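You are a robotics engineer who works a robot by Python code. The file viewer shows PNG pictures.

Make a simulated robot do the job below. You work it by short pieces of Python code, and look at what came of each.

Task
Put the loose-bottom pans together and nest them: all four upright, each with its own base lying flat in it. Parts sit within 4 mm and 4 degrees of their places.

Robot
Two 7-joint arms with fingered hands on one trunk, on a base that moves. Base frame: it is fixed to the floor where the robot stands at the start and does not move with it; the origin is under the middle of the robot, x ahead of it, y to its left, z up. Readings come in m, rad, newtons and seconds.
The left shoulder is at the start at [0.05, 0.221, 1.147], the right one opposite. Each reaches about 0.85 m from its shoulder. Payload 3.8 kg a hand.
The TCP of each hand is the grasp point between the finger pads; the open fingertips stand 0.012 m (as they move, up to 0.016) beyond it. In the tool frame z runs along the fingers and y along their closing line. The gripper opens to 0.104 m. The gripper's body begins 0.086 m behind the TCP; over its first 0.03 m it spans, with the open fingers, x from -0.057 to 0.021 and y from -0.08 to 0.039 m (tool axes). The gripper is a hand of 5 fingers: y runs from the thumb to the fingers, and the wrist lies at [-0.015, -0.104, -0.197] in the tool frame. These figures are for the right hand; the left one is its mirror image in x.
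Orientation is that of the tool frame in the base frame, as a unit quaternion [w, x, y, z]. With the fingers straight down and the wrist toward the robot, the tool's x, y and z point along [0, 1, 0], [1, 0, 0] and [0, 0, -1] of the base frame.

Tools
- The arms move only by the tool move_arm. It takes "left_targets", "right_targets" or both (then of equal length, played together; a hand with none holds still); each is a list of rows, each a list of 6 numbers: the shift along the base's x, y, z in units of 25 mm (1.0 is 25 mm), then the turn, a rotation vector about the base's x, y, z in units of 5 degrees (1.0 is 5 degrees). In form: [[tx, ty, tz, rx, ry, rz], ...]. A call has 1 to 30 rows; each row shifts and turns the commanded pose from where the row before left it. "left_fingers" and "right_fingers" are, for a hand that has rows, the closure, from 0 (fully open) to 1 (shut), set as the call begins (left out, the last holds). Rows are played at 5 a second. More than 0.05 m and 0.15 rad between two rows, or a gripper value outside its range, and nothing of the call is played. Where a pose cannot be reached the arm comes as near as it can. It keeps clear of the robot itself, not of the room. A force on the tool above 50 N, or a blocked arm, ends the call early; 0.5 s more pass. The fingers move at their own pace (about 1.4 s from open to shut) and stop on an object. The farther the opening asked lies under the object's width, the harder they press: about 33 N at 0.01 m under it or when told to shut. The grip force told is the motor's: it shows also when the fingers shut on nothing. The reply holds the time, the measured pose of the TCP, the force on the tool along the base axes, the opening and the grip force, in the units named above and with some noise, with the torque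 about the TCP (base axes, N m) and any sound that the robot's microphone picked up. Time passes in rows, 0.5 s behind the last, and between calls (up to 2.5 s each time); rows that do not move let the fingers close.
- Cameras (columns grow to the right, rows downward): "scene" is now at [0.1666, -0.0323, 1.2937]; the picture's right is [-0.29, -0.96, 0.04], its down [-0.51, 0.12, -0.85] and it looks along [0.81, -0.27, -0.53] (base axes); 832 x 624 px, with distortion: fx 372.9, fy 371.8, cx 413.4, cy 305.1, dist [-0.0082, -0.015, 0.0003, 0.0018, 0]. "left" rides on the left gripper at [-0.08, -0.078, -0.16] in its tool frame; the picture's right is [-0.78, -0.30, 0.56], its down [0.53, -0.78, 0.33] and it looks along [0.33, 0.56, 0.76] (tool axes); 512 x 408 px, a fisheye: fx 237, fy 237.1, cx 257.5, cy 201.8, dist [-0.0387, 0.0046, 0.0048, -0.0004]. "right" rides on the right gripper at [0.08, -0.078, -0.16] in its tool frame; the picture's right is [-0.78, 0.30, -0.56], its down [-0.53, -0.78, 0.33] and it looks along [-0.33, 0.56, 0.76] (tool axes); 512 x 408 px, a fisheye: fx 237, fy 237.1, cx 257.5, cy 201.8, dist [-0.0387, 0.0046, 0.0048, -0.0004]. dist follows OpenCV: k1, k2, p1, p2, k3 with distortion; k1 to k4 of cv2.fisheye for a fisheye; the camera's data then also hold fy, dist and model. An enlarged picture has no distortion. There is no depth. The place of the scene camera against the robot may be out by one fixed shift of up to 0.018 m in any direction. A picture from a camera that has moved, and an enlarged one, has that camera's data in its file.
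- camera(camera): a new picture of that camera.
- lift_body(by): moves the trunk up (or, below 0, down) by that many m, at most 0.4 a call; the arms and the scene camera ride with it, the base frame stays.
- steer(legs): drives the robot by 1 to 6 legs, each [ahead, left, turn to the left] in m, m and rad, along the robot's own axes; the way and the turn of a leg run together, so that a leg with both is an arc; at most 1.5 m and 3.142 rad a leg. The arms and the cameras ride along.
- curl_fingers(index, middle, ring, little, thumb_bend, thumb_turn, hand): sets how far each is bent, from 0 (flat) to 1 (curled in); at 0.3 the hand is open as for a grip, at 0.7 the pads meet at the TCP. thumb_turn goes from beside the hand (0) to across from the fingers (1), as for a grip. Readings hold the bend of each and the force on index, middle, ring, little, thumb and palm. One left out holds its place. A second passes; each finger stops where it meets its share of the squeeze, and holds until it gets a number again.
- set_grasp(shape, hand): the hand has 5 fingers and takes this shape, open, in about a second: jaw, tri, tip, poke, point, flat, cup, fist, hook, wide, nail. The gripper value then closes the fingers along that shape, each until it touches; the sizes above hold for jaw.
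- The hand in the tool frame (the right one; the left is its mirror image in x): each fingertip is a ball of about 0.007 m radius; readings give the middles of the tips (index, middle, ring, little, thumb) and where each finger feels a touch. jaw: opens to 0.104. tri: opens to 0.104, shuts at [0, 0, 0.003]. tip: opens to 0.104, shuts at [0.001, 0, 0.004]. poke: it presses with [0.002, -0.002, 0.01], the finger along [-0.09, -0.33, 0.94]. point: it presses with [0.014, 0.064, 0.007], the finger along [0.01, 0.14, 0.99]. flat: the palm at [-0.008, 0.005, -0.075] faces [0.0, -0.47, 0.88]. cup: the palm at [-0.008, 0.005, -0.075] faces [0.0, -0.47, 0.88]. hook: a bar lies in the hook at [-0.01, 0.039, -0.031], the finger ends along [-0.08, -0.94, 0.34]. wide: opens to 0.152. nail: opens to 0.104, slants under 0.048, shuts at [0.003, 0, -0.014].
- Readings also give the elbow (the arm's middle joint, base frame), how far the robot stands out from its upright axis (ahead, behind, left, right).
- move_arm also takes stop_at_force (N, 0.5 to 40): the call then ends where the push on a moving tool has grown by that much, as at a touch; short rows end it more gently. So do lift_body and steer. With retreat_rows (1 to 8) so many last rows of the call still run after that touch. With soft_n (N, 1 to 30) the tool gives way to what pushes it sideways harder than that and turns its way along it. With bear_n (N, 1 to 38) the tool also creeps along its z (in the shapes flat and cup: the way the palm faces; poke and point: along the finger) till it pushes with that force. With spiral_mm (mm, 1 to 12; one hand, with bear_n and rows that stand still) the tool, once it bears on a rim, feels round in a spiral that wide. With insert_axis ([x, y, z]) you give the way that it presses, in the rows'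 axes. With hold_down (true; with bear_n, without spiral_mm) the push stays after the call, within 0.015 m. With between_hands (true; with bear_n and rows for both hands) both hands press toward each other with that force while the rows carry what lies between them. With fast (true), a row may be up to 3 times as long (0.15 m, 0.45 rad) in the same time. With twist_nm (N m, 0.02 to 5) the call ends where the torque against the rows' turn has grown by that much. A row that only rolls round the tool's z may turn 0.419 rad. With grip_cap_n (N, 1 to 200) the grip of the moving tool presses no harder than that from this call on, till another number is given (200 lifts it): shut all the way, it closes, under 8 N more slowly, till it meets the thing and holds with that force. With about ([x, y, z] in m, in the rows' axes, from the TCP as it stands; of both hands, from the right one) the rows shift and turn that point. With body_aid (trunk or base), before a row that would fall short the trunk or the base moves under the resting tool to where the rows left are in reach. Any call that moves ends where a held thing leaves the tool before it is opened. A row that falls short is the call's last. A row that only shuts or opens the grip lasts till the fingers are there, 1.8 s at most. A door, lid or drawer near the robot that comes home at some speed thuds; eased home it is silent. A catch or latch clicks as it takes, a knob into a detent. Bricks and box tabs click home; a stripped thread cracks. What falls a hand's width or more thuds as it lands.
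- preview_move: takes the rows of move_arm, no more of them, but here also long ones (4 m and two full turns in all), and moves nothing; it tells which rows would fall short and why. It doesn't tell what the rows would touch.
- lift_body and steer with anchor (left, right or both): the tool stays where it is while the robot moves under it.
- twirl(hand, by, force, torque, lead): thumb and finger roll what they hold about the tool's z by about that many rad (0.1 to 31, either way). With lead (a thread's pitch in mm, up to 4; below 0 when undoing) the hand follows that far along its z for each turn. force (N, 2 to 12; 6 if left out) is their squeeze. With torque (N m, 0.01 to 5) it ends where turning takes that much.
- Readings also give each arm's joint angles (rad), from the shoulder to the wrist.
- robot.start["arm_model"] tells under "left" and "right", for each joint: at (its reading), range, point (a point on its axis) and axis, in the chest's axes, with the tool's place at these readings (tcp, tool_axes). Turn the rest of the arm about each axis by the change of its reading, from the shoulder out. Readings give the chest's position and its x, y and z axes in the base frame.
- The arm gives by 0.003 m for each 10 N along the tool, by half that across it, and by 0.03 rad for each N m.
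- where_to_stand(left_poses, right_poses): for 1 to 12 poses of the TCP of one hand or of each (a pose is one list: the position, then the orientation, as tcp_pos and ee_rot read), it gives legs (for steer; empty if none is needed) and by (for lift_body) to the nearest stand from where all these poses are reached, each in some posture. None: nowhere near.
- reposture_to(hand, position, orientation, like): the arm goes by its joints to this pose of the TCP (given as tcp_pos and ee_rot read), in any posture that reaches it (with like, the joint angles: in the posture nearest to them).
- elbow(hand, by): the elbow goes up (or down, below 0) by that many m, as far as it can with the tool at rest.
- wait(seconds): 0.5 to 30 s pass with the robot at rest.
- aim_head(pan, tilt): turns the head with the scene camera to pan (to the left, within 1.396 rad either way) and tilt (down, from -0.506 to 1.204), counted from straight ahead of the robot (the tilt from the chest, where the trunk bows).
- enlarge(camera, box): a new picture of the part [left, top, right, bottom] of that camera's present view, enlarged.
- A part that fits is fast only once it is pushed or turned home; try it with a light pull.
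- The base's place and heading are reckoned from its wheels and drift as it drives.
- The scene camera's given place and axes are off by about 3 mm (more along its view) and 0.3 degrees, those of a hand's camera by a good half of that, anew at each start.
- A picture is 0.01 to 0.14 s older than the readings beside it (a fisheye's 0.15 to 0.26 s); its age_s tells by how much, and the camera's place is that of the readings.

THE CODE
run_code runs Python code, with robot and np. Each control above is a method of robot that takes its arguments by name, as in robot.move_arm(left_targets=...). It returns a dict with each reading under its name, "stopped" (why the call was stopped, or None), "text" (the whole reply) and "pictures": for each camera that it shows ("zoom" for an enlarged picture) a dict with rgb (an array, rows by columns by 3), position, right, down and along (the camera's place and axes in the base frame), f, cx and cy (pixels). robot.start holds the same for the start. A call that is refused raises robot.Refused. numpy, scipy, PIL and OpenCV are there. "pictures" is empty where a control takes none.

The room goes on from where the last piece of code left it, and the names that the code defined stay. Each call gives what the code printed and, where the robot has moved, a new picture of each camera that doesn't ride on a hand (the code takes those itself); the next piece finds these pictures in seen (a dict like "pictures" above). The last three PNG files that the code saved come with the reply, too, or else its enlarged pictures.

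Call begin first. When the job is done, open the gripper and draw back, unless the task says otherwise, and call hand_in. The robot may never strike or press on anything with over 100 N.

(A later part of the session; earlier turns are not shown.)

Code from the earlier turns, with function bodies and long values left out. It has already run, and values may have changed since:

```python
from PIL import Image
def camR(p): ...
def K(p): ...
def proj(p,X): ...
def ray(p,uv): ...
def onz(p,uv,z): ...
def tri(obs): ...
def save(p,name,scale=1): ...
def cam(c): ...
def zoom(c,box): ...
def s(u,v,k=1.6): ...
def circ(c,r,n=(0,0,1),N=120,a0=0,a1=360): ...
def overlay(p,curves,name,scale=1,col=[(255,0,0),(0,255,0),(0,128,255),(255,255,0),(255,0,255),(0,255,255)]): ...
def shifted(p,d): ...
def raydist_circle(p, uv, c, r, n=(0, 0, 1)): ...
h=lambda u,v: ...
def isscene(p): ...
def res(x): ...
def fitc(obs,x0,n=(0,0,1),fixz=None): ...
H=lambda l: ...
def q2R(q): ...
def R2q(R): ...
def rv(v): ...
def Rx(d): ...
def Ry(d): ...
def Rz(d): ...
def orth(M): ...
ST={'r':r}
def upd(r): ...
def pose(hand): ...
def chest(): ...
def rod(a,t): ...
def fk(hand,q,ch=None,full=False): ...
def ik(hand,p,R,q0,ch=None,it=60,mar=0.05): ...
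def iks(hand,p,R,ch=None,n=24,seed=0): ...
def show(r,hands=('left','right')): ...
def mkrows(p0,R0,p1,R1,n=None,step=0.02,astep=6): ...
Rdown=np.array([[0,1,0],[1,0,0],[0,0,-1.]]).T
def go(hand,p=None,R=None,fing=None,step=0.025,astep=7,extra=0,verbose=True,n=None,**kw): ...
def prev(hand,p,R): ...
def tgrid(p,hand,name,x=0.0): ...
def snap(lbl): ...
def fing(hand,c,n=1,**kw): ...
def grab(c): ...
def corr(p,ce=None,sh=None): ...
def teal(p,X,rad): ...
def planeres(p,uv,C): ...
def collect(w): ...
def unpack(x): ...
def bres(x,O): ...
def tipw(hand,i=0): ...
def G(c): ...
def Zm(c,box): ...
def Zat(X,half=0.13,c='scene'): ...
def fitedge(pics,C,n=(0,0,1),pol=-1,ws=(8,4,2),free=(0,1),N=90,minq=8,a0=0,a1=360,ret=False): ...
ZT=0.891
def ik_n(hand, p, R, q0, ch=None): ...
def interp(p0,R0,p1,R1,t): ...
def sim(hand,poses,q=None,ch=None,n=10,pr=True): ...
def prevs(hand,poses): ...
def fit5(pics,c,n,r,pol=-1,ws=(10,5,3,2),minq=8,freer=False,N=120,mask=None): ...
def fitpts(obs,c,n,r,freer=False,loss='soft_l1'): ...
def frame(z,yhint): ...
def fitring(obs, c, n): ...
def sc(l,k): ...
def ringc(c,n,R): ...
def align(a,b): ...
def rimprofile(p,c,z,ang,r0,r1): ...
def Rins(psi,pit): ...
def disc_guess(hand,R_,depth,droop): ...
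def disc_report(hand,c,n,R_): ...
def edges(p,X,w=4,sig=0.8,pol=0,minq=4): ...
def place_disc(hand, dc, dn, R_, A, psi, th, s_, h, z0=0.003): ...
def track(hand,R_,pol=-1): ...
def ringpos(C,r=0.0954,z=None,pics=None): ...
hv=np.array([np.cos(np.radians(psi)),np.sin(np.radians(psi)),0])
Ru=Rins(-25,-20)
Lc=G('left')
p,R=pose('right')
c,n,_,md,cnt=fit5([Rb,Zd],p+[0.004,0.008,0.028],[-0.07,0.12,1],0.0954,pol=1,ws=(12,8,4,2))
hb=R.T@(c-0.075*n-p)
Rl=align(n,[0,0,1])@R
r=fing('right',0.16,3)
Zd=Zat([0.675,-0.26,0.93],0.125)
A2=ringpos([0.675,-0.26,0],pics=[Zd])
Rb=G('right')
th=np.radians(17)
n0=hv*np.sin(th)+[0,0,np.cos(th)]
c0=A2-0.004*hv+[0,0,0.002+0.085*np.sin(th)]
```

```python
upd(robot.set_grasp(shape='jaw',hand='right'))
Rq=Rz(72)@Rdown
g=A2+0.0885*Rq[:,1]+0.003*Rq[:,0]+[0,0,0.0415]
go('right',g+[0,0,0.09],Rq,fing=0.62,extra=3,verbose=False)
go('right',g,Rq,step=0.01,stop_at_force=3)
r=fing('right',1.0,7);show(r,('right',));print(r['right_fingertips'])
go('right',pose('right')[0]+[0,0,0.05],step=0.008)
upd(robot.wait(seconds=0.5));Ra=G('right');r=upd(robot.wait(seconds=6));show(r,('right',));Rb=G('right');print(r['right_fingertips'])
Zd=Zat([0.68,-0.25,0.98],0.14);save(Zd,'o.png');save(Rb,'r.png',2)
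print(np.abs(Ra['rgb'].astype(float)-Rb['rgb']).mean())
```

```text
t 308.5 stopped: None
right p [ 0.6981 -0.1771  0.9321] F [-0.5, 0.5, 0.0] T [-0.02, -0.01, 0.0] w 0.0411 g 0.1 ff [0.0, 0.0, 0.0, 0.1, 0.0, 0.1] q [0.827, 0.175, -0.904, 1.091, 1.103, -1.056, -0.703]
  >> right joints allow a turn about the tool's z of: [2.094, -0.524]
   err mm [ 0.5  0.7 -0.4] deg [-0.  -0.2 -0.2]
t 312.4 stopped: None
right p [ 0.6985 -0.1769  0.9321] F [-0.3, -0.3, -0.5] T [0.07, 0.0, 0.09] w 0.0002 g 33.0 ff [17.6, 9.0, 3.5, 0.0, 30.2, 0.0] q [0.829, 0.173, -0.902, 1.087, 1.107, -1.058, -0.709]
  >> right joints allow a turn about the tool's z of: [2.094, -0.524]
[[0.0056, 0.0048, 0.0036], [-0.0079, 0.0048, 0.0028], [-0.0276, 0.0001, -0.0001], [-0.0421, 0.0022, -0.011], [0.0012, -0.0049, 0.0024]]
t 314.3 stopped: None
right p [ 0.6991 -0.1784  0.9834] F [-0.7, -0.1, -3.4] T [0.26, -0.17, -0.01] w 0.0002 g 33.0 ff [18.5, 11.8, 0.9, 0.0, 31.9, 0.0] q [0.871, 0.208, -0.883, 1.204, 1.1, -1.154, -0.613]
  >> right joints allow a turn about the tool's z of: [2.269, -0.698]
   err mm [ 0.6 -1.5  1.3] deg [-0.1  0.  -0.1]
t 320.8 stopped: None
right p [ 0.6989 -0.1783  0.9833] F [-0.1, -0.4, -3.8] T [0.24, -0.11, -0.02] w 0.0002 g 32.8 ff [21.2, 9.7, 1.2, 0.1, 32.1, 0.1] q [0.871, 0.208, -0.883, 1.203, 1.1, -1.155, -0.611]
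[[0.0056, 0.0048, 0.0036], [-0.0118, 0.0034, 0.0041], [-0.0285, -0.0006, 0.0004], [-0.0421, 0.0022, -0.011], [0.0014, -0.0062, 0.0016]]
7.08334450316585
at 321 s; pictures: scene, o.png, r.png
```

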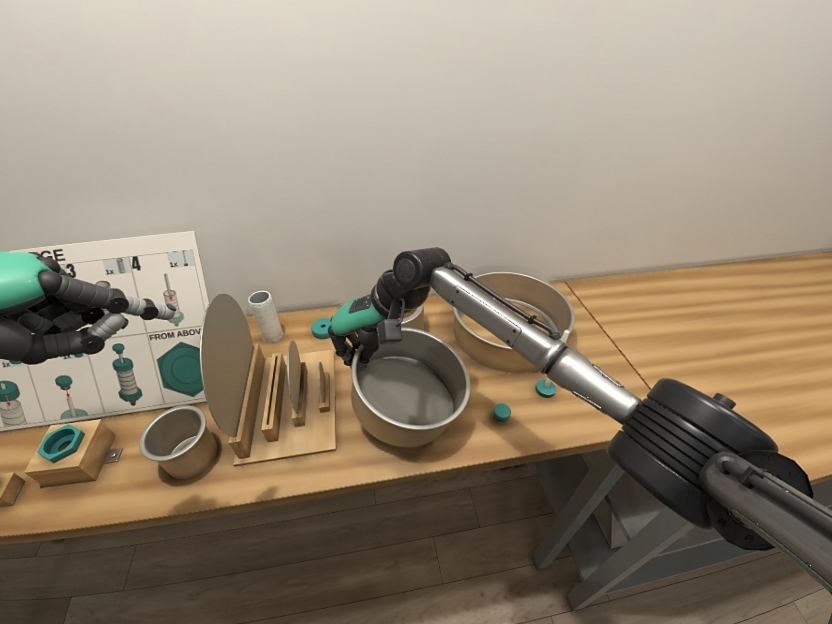

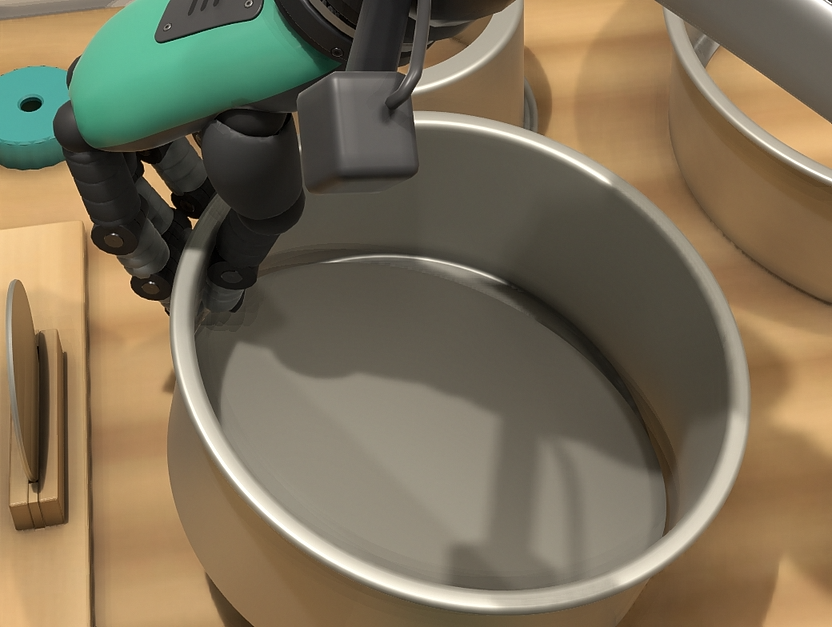

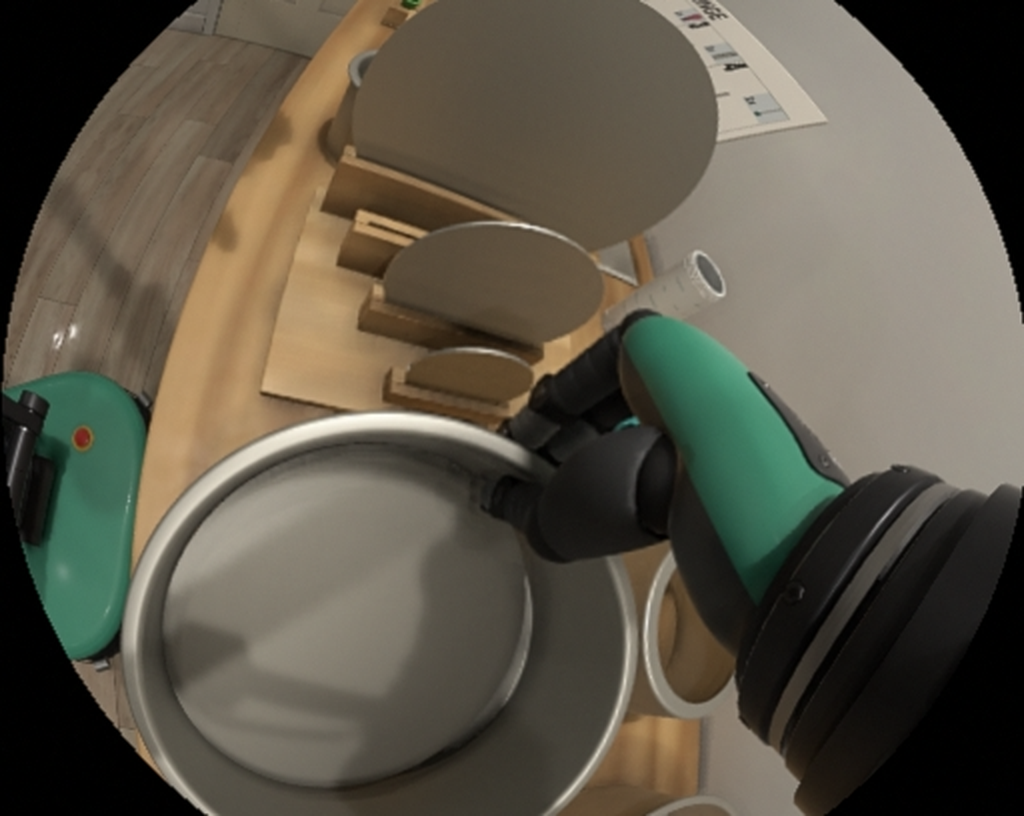

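```python
p,R=pose('right');Rd=R@Rx(16)
c0=p+R@[0,0,0.002]+Rd@[0,-0.088,-0.036];n0=-Rd[:,2]
for P in (Ra,Rb):
    c,n,_,md,cnt=fit5([P],c0,n0,0.0954,pol=1,ws=(12,8,4,2));print(R.T@(c-p),R.T@n,md,cnt)
c,n,_,md,cnt=fit5([Rb,Zd],c,n,0.0954,pol=1,ws=(6,4,2));print(c,n,md,cnt)
overlay(Zd,[circ(c,0.0954,n)],'o.png');Image.fromarray(np.hstack([Ra['rgb'],Rb['rgb']])).resize((1536,612)).save('r.png')
hc,hn=R.T@(c-p),R.T@n
```

```text
[ 0.0091 -0.0875 -0.0419] [ 0.1457  0.041  -0.9885] 0.24 41
[ 0.0029 -0.0907 -0.0485] [ 0.027   0.0458 -0.9986] 0.24 37
[ 0.6674 -0.2643  1.0316] [-0.0216  0.0268  0.9994] 0.39 56
at 321 s; pictures: o.png, r.png
```

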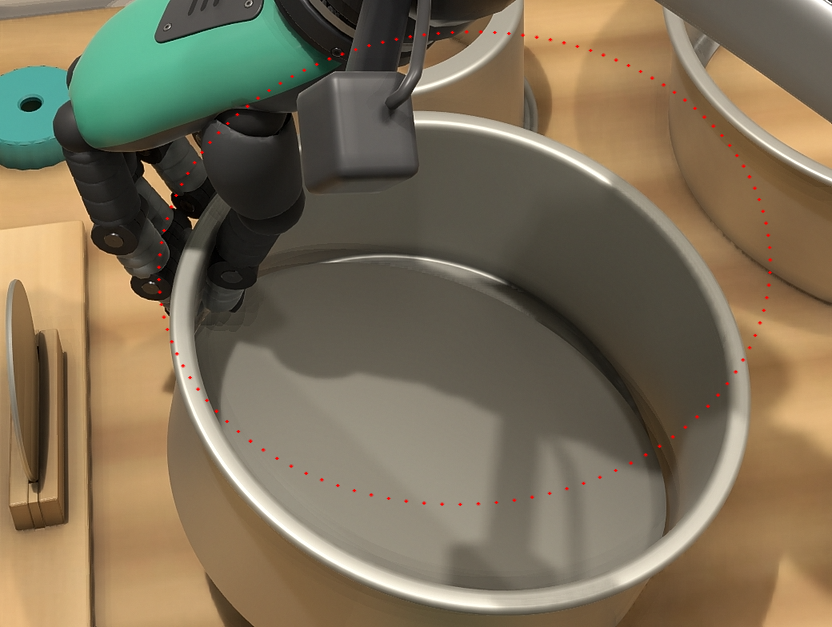

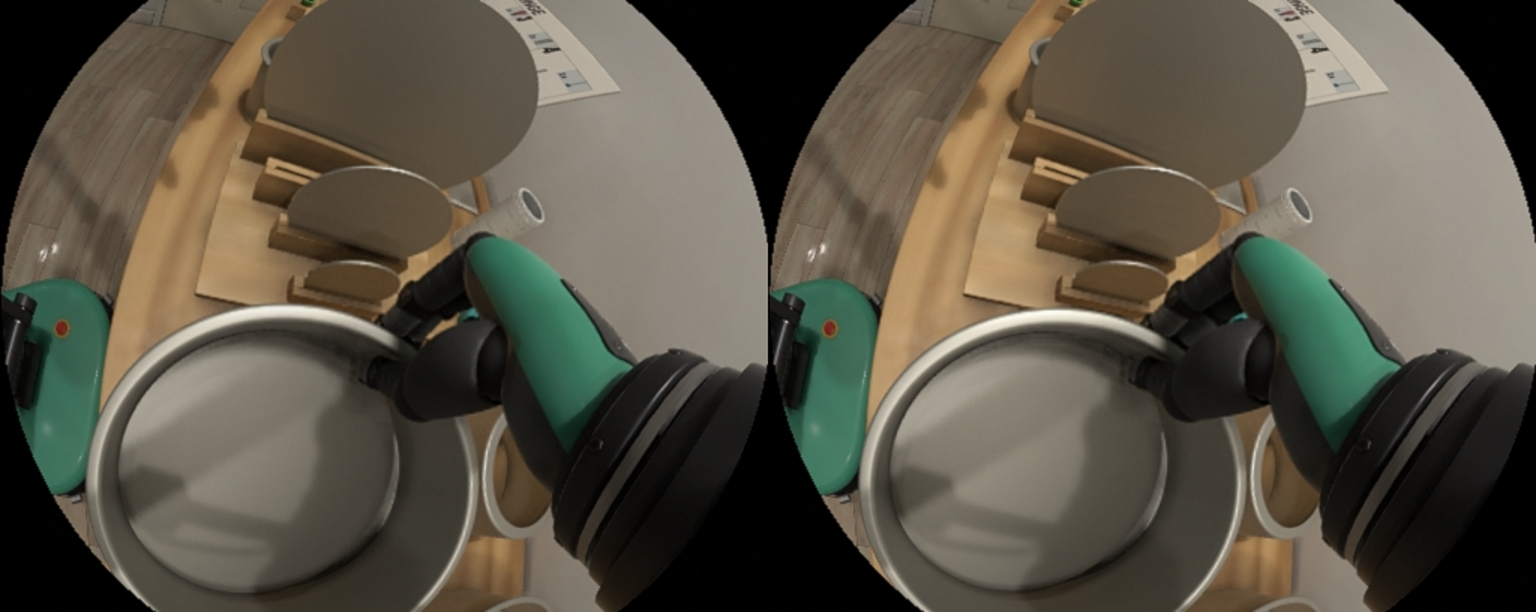

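```python
Rd=R@Rx(-18);c0=p+R@[0,0,0.002]+Rd@[0,-0.088,-0.036];n0=-Rd[:,2]
c,n,_,md,cnt=fitpts([(Zd,[(170,310),(200,450),(350,580),(510,613),(680,545),(749,405),(700,240),(560,135),(440,112)]),(Rb,sc([(390,410),(200,475),(123,660),(180,810),(637,640),(590,780)],2))],c0,n0,0.0954);print(md)
for P in (Ra,Rb):
    c_,n_,_,md,cnt=fit5([P],c,n,0.0954,pol=1,ws=(3,2));print(R.T@(c_-p),R.T@n_,md,cnt)
print(c,n,np.degrees(np.arccos(n[2])),[round(float((c-tipw('right',i))@n),4) for i in range(5)],circ(c-0.075*n,0.088,n)[:,2].min())
overlay(Zd,[circ(c,0.0954,n)],'o.png');hc,hn=R.T@(c-p),R.T@n
```

```text
0.24
[ 0.012  -0.094  -0.0125] [ 0.0177 -0.2249 -0.9742] 0.16 70
[ 0.0094 -0.0942 -0.011 ] [-0.009  -0.2433 -0.9699] 0.12 68
[ 0.6591 -0.2641  0.9954] [-0.0846 -0.1624  0.9831] 10.55255397521847 [0.0334, 0.0342, 0.0303, 0.02, 0.0296] 0.9055544163361755
at 321 s; pictures: o.png
```

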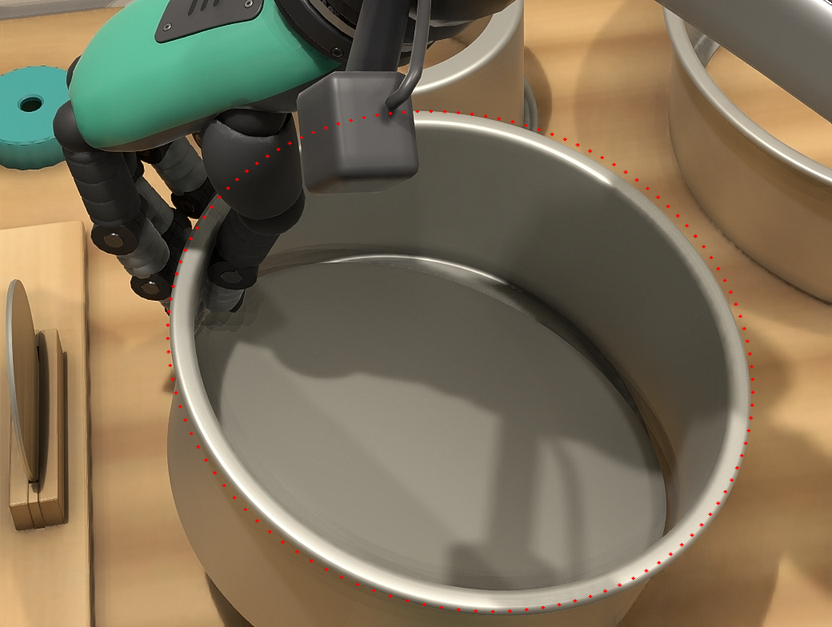

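```python
hc,hn=R.T@(c_-p),R.T@n_;hb=hc-0.075*hn
Rl=align(R@hn,[0,0,1])@R;bc=np.array([0.606,-0.275,1.27])
PR=[(p+[0,0,0.08],Rl),(bc-Rl@hb,Rl)];sim('right',PR);prevs('right',PR)
for p_,R_ in PR: r=go('right',p_,R_,step=0.02)
hf=np.array([np.cos(np.radians(-20)),np.sin(np.radians(-20)),0]);foot=bc+0.06*hf
tipo=np.array(ST['r']['left_fingertips'][0])
PL=[(np.array([0.60,-0.16,1.13]),Rins(-35,70)),(np.array([0.63,-0.23,1.11]),Rins(-25,22)),(foot-[0,0,0.05]-Ru@tipo,Ru)]
for p_,R_ in PL: r=go('left',p_,R_,step=0.025,astep=7,verbose=False)
show(r);upd(robot.wait(seconds=0.5))
Lc=G('left');Zd=Zat([0.60,-0.27,1.29],0.15);Rb=G('right');p,R=pose('right')
c,n,_,md,cnt=fit5([Rb,Zd],p+R@hc,R@hn,0.0954,pol=1,ws=(8,4,2));print(c,n,md,cnt,[round(float((c-tipw('right',i))@n),4) for i in range(5)])
overlay(Zd,[circ(c,0.0954,n),[tipw('left')]],'o.png');overlay(Lc,[circ(c-0.075*n,0.0777,n),[tipw('left'),foot]],'l.png',2)
```

```text
right [ 0.699 -0.178  1.063] err 0.0002 margin 0.56 q [ 1.19  0.15 -1.09  1.13  1.19 -1.38 -0.42] elbow [ 0.46 -0.46  1.24] wrist [ 0.69 -0.23  1.28]
right [ 0.643 -0.194  1.312] err 0.0001 margin 0.38 q [ 1.71  0.27 -1.17  1.29  1.64 -1.63 -0.18] elbow [ 0.47 -0.49  1.38] wrist [ 0.64 -0.25  1.53]
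15 rows each: every row is in reach
t 322.8 stopped: None
right p [ 0.699  -0.178   1.0623] F [-0.8, 0.5, -2.5] T [0.27, -0.14, -0.02] w 0.0002 g 33.2 ff [22.0, 8.7, 2.1, 0.0, 32.0, 0.1] q [1.101, 0.105, -0.941, 1.136, 1.045, -1.456, -0.454]
  >> right joints allow a turn about the tool's z of: [2.269, -0.524]
   err mm [ 0.1  0.3 -1. ] deg [-0.1 -0.2 -0.2]
t 325.9 stopped: None
right p [ 0.6433 -0.1926  1.3115] F [0.2, 0.3, -4.1] T [0.25, -0.1, -0.02] w 0.0002 g 32.8 ff [21.4, 8.6, 2.5, 0.0, 31.7, 0.0] q [1.602, 0.204, -0.988, 1.279, 1.492, -1.745, -0.192]
  >> right joints allow a turn about the tool's z of: [2.443, -0.873]
   err mm [ 0.5  1.1 -0. ] deg [0.1 0.3 0.5]
t 334.1 stopped: None
left p [ 0.6862 -0.2904  1.1648] F [0.5, -0.8, -0.9] T [-0.03, 0.02, 0.0] w 0.0001 g 0.1 ff [0.0, 0.0, 0.1, 0.0, 0.0, 0.1] q [0.468, 0.098, -0.949, 1.194, 0.646, 1.197, -0.398]
right p [ 0.6435 -0.1928  1.3112] F [-0.1, 0.1, -2.8] T [0.25, -0.12, -0.02] w 0.0002 g 32.7 ff [21.3, 7.9, 2.2, 0.0, 31.3, 0.0] q [1.616, 0.206, -1.0, 1.274, 1.504, -1.742, -0.192]
  >> left joints allow a turn about the tool's z of: [5.236, -1.745]
[ 0.6101 -0.2759  1.3421] [-0.01   -0.0238  0.9997] 0.19 147 [0.0387, 0.0382, 0.0332, 0.0234, 0.0337]
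at 335 s; pictures: scene, o.png, l.png
```

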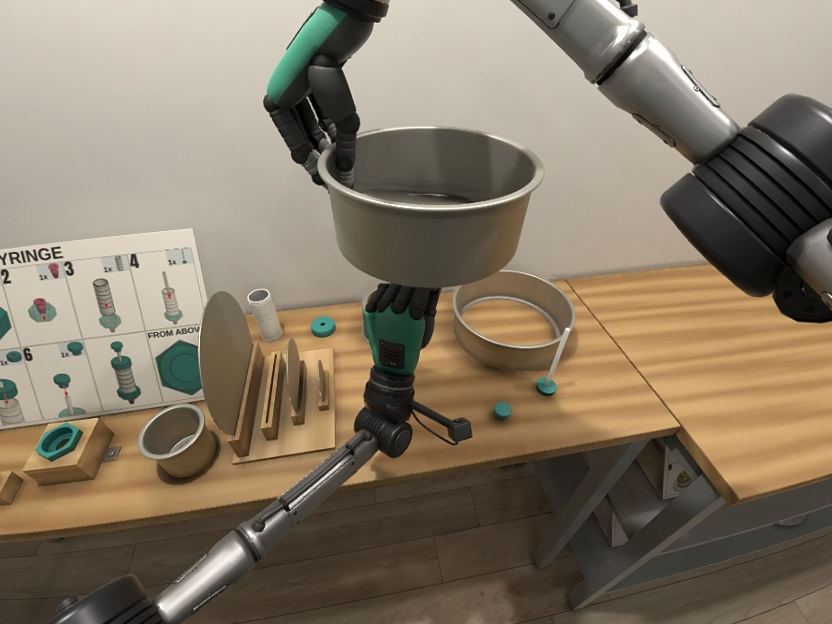

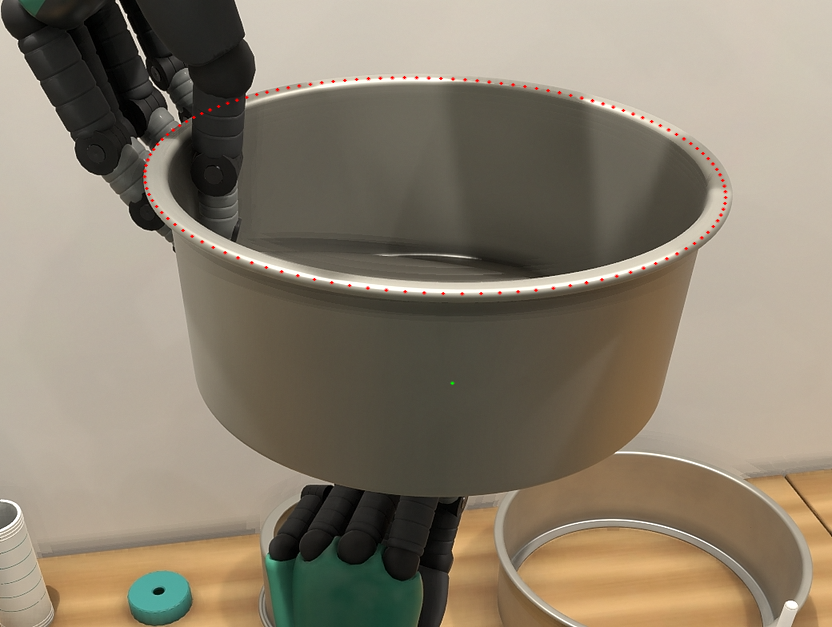

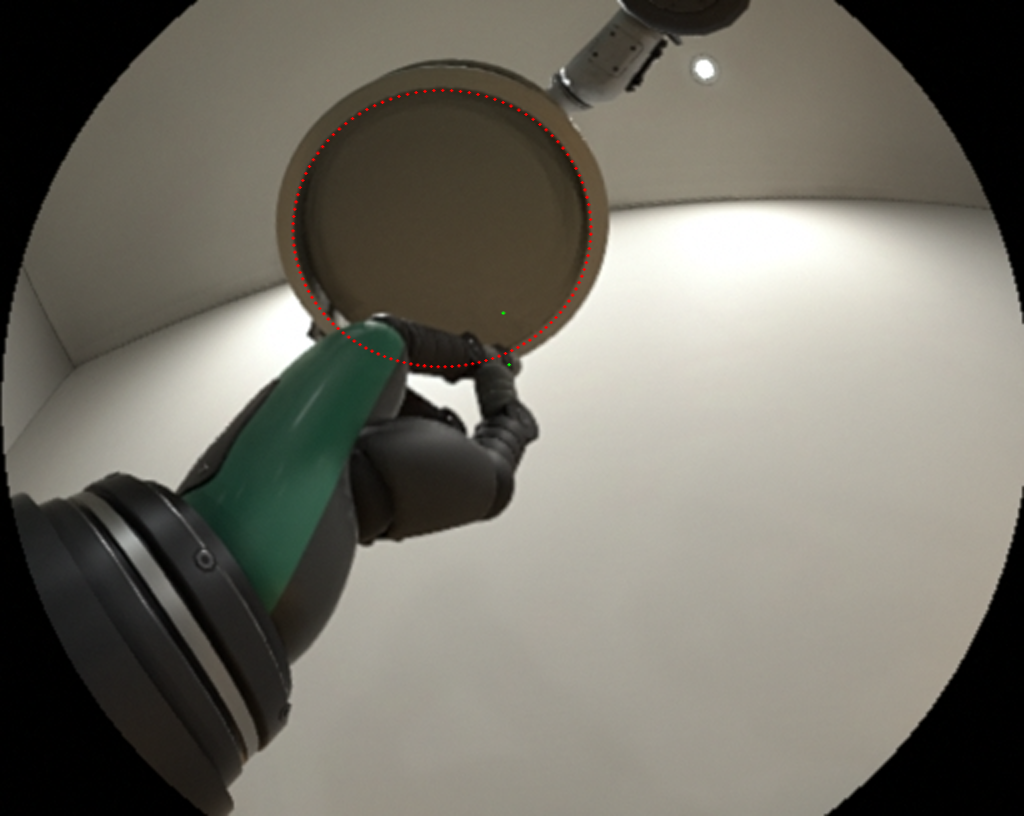

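```python
zb=(c-0.075*n)[2];t0=tipw('left');pl=pose('left')[0]
go('left',pl+[0,0,zb-0.008-t0[2]],step=0.012,verbose=False)
r=go('left',pl+[0,0,zb+0.012-t0[2]],step=0.003,stop_at_force=5);show(r,('right',))
Ra=G('right')
go('left',pl+[0,0,zb-0.012-t0[2]],step=0.004,verbose=False)
r=go('left',pl,step=0.015)
Rb=G('right');Lc=G('left');Image.fromarray(np.hstack([Ra['rgb'],Rb['rgb']])).resize((1536,612)).save('r.png');save(Lc,'l.png',2)
```

```text
t 337.8 stopped: None
left p [ 0.6861 -0.2904  1.2207] F [0.2, -0.1, 0.1] T [0.05, -0.04, 0.03] w 0.096 g 0.1 ff [0.6, 0.0, 0.0, 0.0, 0.1, 0.0] q [0.48, 0.147, -0.923, 1.395, 0.714, 1.038, -0.483]
  >> left joints allow a turn about the tool's z of: [5.236, -1.396]
   err mm [-0.5  0.  -1.1] deg [ 0.1 -0.   0.1]
t 337.8 stopped: None
right p [ 0.6436 -0.1929  1.3113] F [-0.5, 0.3, -2.3] T [0.19, -0.15, -0.02] w 0.0002 g 32.9 ff [21.9, 8.2, 1.3, 0.1, 30.7, 0.0] q [1.62, 0.204, -1.0, 1.272, 1.506, -1.744, -0.192]
  >> left joints allow a turn about the tool's z of: [5.236, -1.396]
t 340.3 stopped: None
left p [ 0.6861 -0.2903  1.1636] F [-0.6, -0.2, 0.2] T [-0.01, 0.0, 0.01] w 0.0001 g 0.1 ff [0.0, 0.0, 0.1, 0.0, 0.0, 0.0] q [0.476, 0.099, -0.958, 1.19, 0.658, 1.201, -0.401]
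  >> left joints allow a turn about the tool's z of: [5.236, -1.745]
   err mm [-0.5  0.1 -0.9] deg [-0.  -0.1  0.1]
at 340 s; pictures: scene, r.png, l.png
```

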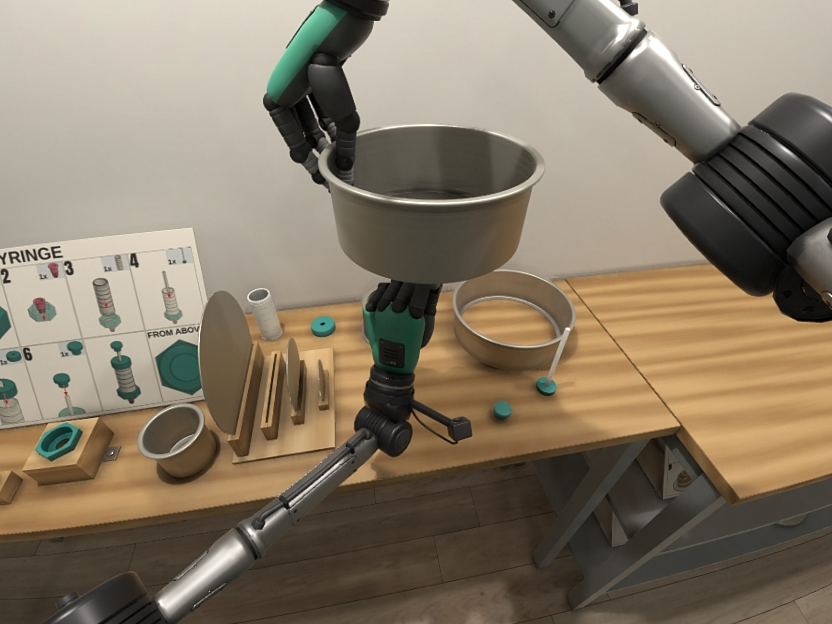

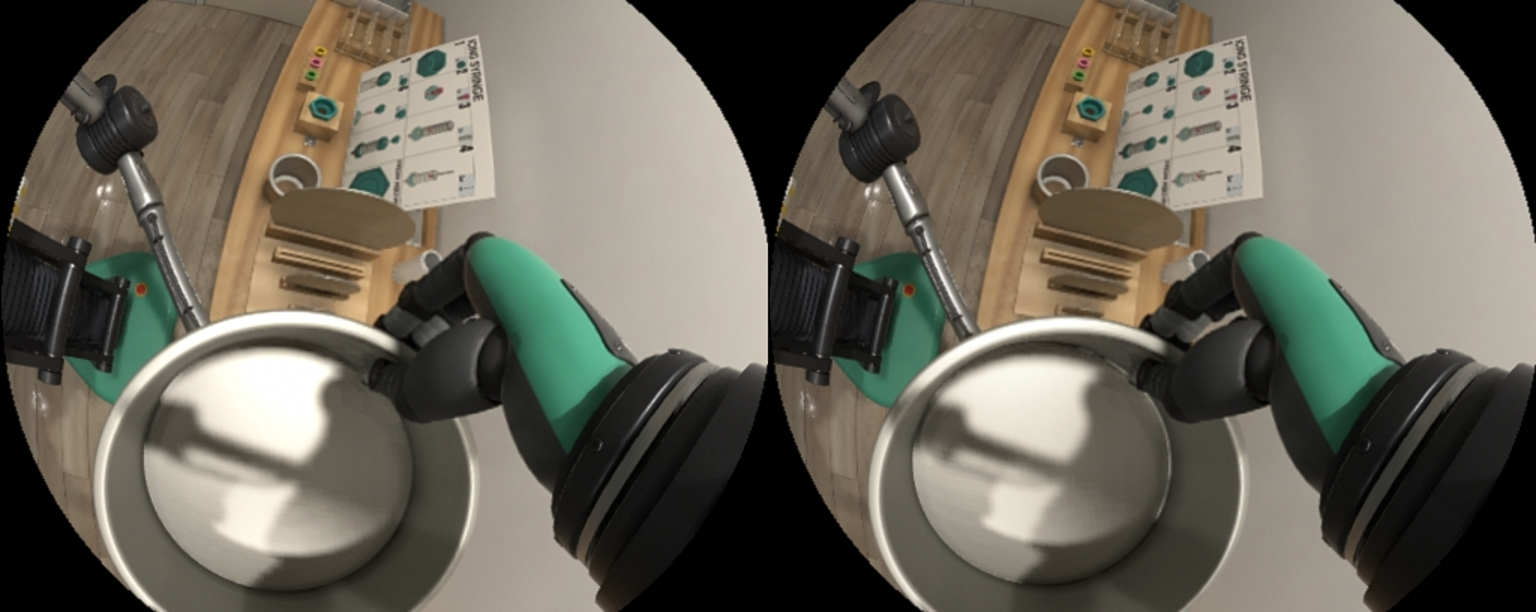

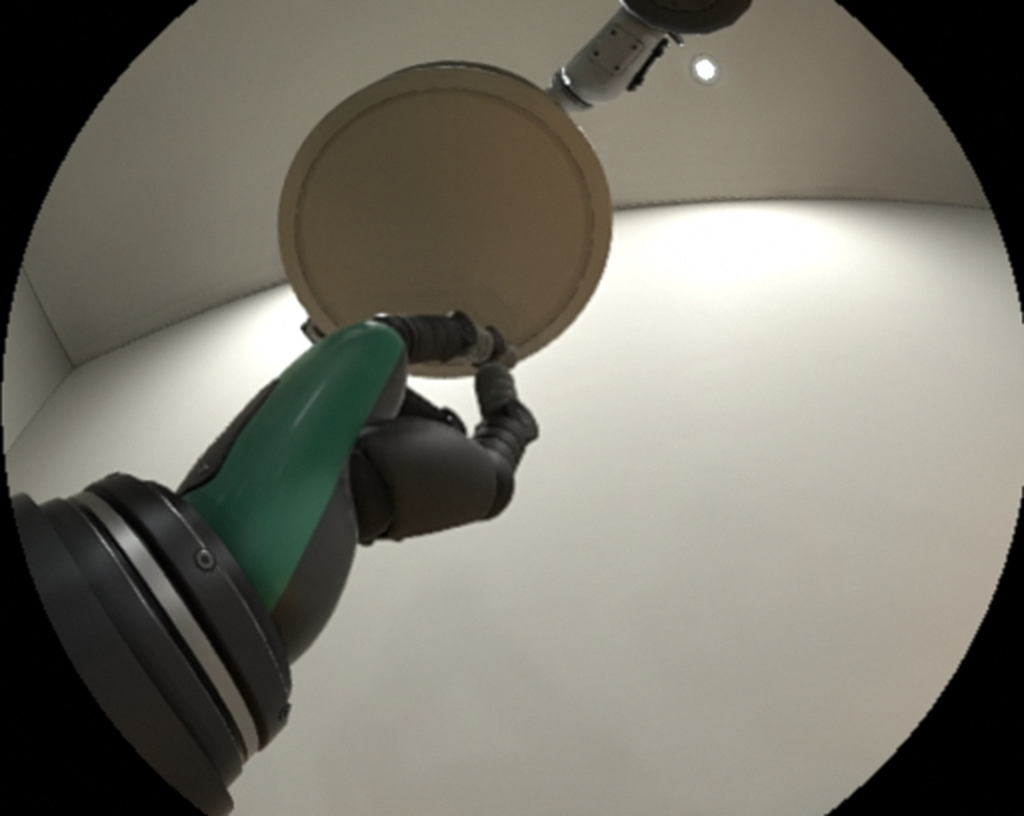

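```python
go('left',[0.63,-0.23,1.11],Rins(-25,22),verbose=False)
go('left',[0.60,-0.16,1.13],Rins(-35,70),verbose=False)
go('left',[0.58,-0.03,1.20],Rins(-50,80),verbose=False)
upd(robot.aim_head(pan=-0.7,tilt=0.8));Sc=G('scene');save(Sc,'o.png')
p,R=pose('right');Rb=G('right');c,n,_,md,cnt=fit5([Rb],p+R@hc,R@hn,0.0954,pol=1,ws=(8,4,2));print(c,n,md,cnt,[round(float((c-tipw('right',i))@n),4) for i in range(5)])
hc,hn=R.T@(c-p),R.T@n;hb=hc-0.075*hn
Rl=Rz(-55)@align(n,[0,0,1])@R;P2=np.array([0.57,-0.85,ZT])
PR=[(P2+[0,0.1,0.30]-Rl@hb,Rl),(P2+[0,0,0.15]-Rl@hb,Rl),(P2-Rl@hb,Rl)];sim('right',PR);prevs('right',PR)
overlay(Sc,[circ(P2,0.088)],'o.png')
```

```text
[ 0.61   -0.2754  1.3423] [-0.0056  0.035   0.9994] 0.21 76 [0.0322, 0.0311, 0.0285, 0.018, 0.0285]
right [ 0.657 -0.728  1.238] err 0.0002 margin 0.28 q [ 1.55  1.26 -1.14  1.21  1.58 -1.54 -0.35] elbow [ 0.3  -0.71  1.34] wrist [ 0.6  -0.76  1.45]
right [ 0.657 -0.828  1.088] err 0.0 margin 0.51 q [ 1.3   1.18 -1.19  0.76  1.72 -1.27 -0.78] elbow [ 0.32 -0.7   1.3 ] wrist [ 0.6  -0.86  1.3 ]
right [ 0.657 -0.828  0.938] err 0.0002 margin 0.19 q [ 1.1   0.86 -1.05  0.23  1.77 -1.09 -1.13] elbow [ 0.38 -0.64  1.25] wrist [ 0.6  -0.86  1.15]
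10 rows each: every row is in reach
at 349 s; pictures: scene, o.png
```

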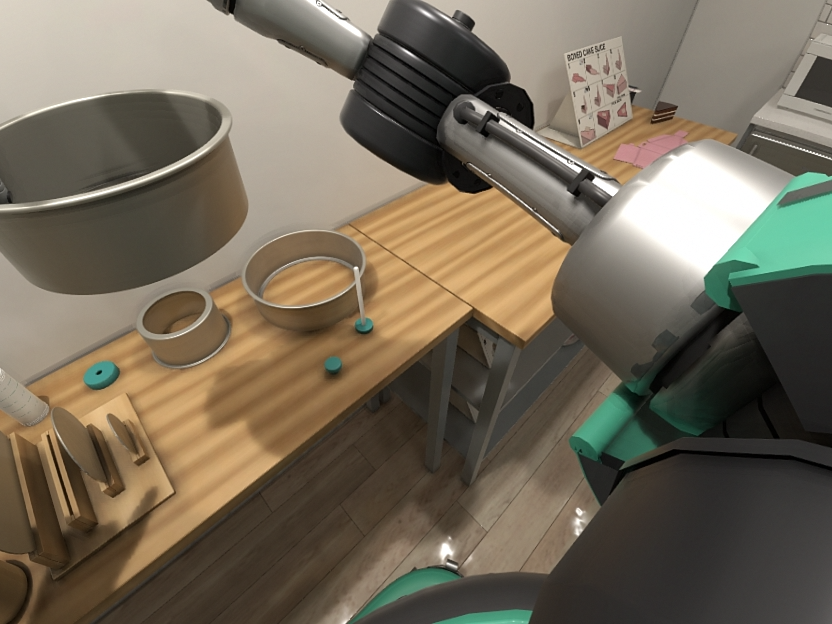

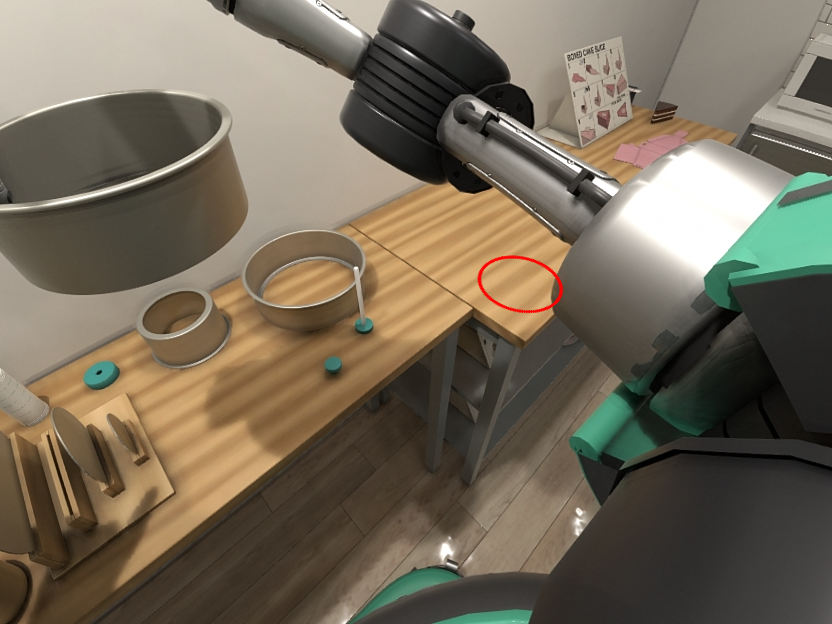

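```python
P2=np.array([0.56,-0.835,ZT]);Rl=Rz(-40)@align(n,[0,0,1])@R
PR=[(P2+[0,0.1,0.32]-Rl@hb,Rl),(P2+[0,0,0.2]-Rl@hb,Rl),(P2+[0,0,0.03]-Rl@hb,Rl)];sim('right',PR)
for p_,R_ in PR: r=go('right',p_,R_,step=0.022,verbose=False)
r=go('right',pose('right')[0]-[0,0,0.045],step=0.004,stop_at_force=4);print(pose('right')[0]+pose('right')[1]@hb)
Rb=G('right');p,R=pose('right');c,n,_,md,cnt=fit5([Rb],p+R@hc,R@hn,0.0954,pol=1,ws=(8,4,2));print(c,n,md,cnt)
save(Zat(P2+[0,0,0.04],0.16),'o.png')
```

```text
right [ 0.639 -0.691  1.258] err 0.0002 margin 0.28 q [ 1.58  1.28 -1.14  1.3   1.68 -1.62 -0.5 ] elbow [ 0.3  -0.71  1.34] wrist [ 0.6  -0.74  1.47]
right [ 0.639 -0.791  1.138] err 0.0 margin 0.42 q [ 1.4   1.28 -1.23  0.98  1.77 -1.41 -0.88] elbow [ 0.29 -0.71  1.32] wrist [ 0.6  -0.84  1.35]
right [ 0.639 -0.791  0.968] err 0.0 margin 0.64 q [ 1.02  1.16 -1.19  0.81  1.9  -1.1  -1.08] elbow [ 0.31 -0.7   1.26] wrist [ 0.6  -0.84  1.18]
t 360.9 stopped: stopped in row 11 (right hand): the force on the tool changed by as much as was asked; the commanded pose now lies on the row's line, as far along as the tool got
right p [ 0.6373 -0.7897  0.9321] F [0.0, 0.1, -1.8] T [0.06, -0.09, 0.0] w 0.0002 g 32.8 ff [20.4, 8.4, 1.4, 0.1, 29.8, 0.1] q [0.822, 1.042, -0.838, 0.721, 1.695, -1.133, -1.115]
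  >> right joints allow a turn about the tool's z of: [2.618, -0.175]
  >> stopped in row 11 (right hand): the force on the tool changed by as much as was asked; the commanded pose now lies on the row's line, as far along as the tool got
   err mm [ 0.2  0.2 10.6] deg [-0.3  0.2  0.1]
[ 0.5585 -0.8334  0.8855]
[ 0.5599 -0.8315  0.9637] [0.0336 0.0034 0.9994] 0.15 78
at 361 s; pictures: scene, o.png
```

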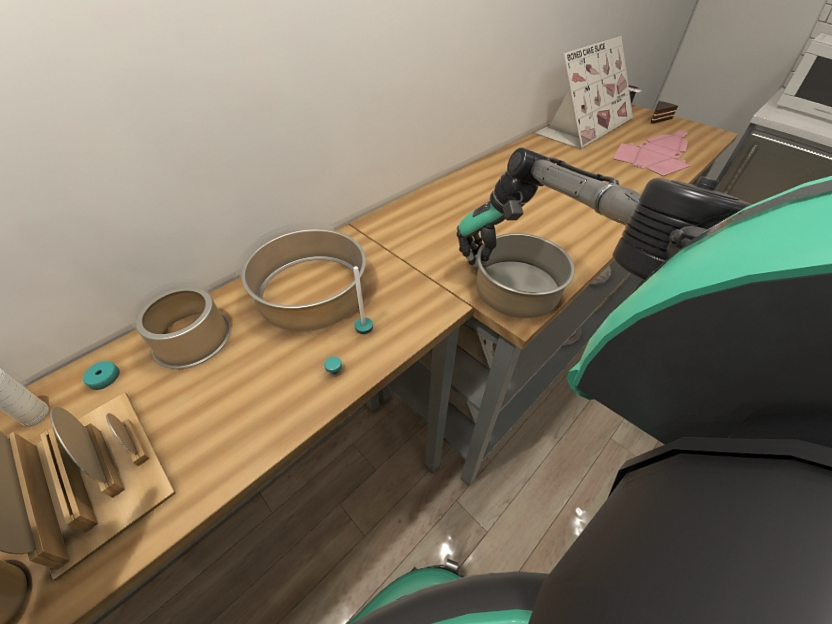

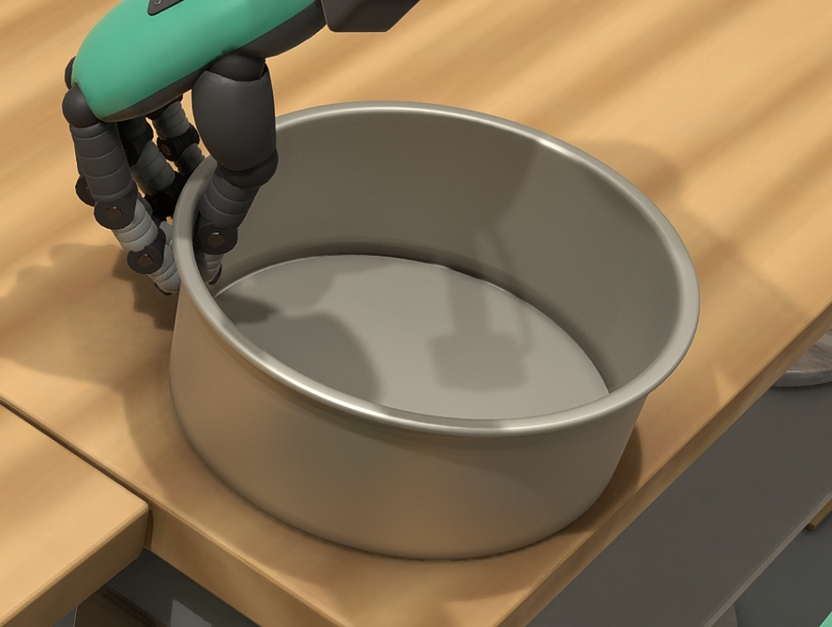

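```python
fing('right',0.88,2);r=fing('right',0.6,3);show(r,('right',))
p,R=pose('right');go('right',p+[0,0,0.10],step=0.012,verbose=False)
go('right',[0.62,-0.70,1.20],Rz(25)@Rdown,verbose=False)
upd(robot.wait(seconds=0.5));Zp=Zat(P2+[0,0,0.04],0.14);P2=ringpos([0.56,-0.833,0],pics=[Zp]);save(Zp,'p.png')
upd(robot.set_grasp(shape='tri',hand='right'))
upd(robot.aim_head(pan=-0.05,tilt=0.8))
Z3_=Zat([0.865,-0.244,0.94],0.11);C3n,e,k=fitedge([Z3_],[0.8652,-0.244,0.967,0.0521]);print(C3n,e,k)
Rq=Rz(20)@Rdown;g3=np.array([C3n[0],C3n[1],0.942])-0.0612*Rq[:,1]
go('right',[0.70,-0.36,1.18],Rq,fing=0.6,verbose=False)
go('right',g3+[0,0,0.06],Rq)
upd(robot.wait(seconds=0.5));Z3_=Zat([0.85,-0.244,0.96],0.11);Rb=G('right');C3n,e,k=fitedge([Z3_],C3n);print(C3n,e,k)
overlay(Z3_,[circ(C3n[:3],C3n[3]),[tipw('right',i) for i in (0,1,4)]],'o.png');overlay(Rb,[circ(C3n[:3],C3n[3])],'r.png',2)
```

```text
t 363.6 stopped: None
right p [ 0.6375 -0.7898  0.9323] F [-0.2, 0.1, 0.9] T [0.04, 0.02, 0.0] w 0.0411 g 0.0 ff [0.0, 0.0, 0.0, 0.0, 0.1, 0.0] q [0.822, 1.04, -0.831, 0.71, 1.703, -1.134, -1.126]
  >> right joints allow a turn about the tool's z of: [2.618, -0.175]
ring [ 0.5599 -0.8309  0.966   0.0954] 0.17 68
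[ 0.8653 -0.2441  0.967   0.0521] 0.14 90
t 376.7 stopped: None
right p [ 0.8057 -0.2652  1.0011] F [0.6, 0.0, -0.8] T [0.01, 0.0, -0.05] w 0.043 g 0.0 ff [0.0, 0.0, 0.0, 0.0, 0.0, 0.1] q [1.07, 0.293, -1.082, 1.084, 0.777, -0.991, 0.37]
  >> right joints allow a turn about the tool's z of: [1.222, -0.873]
   err mm [-2.1 -0.1 -0.9] deg [ 0.3 -0.   0.4]
[ 0.8651 -0.244   0.967   0.0521] 0.08 57
at 377 s; pictures: scene, p.png, o.png, r.png
```

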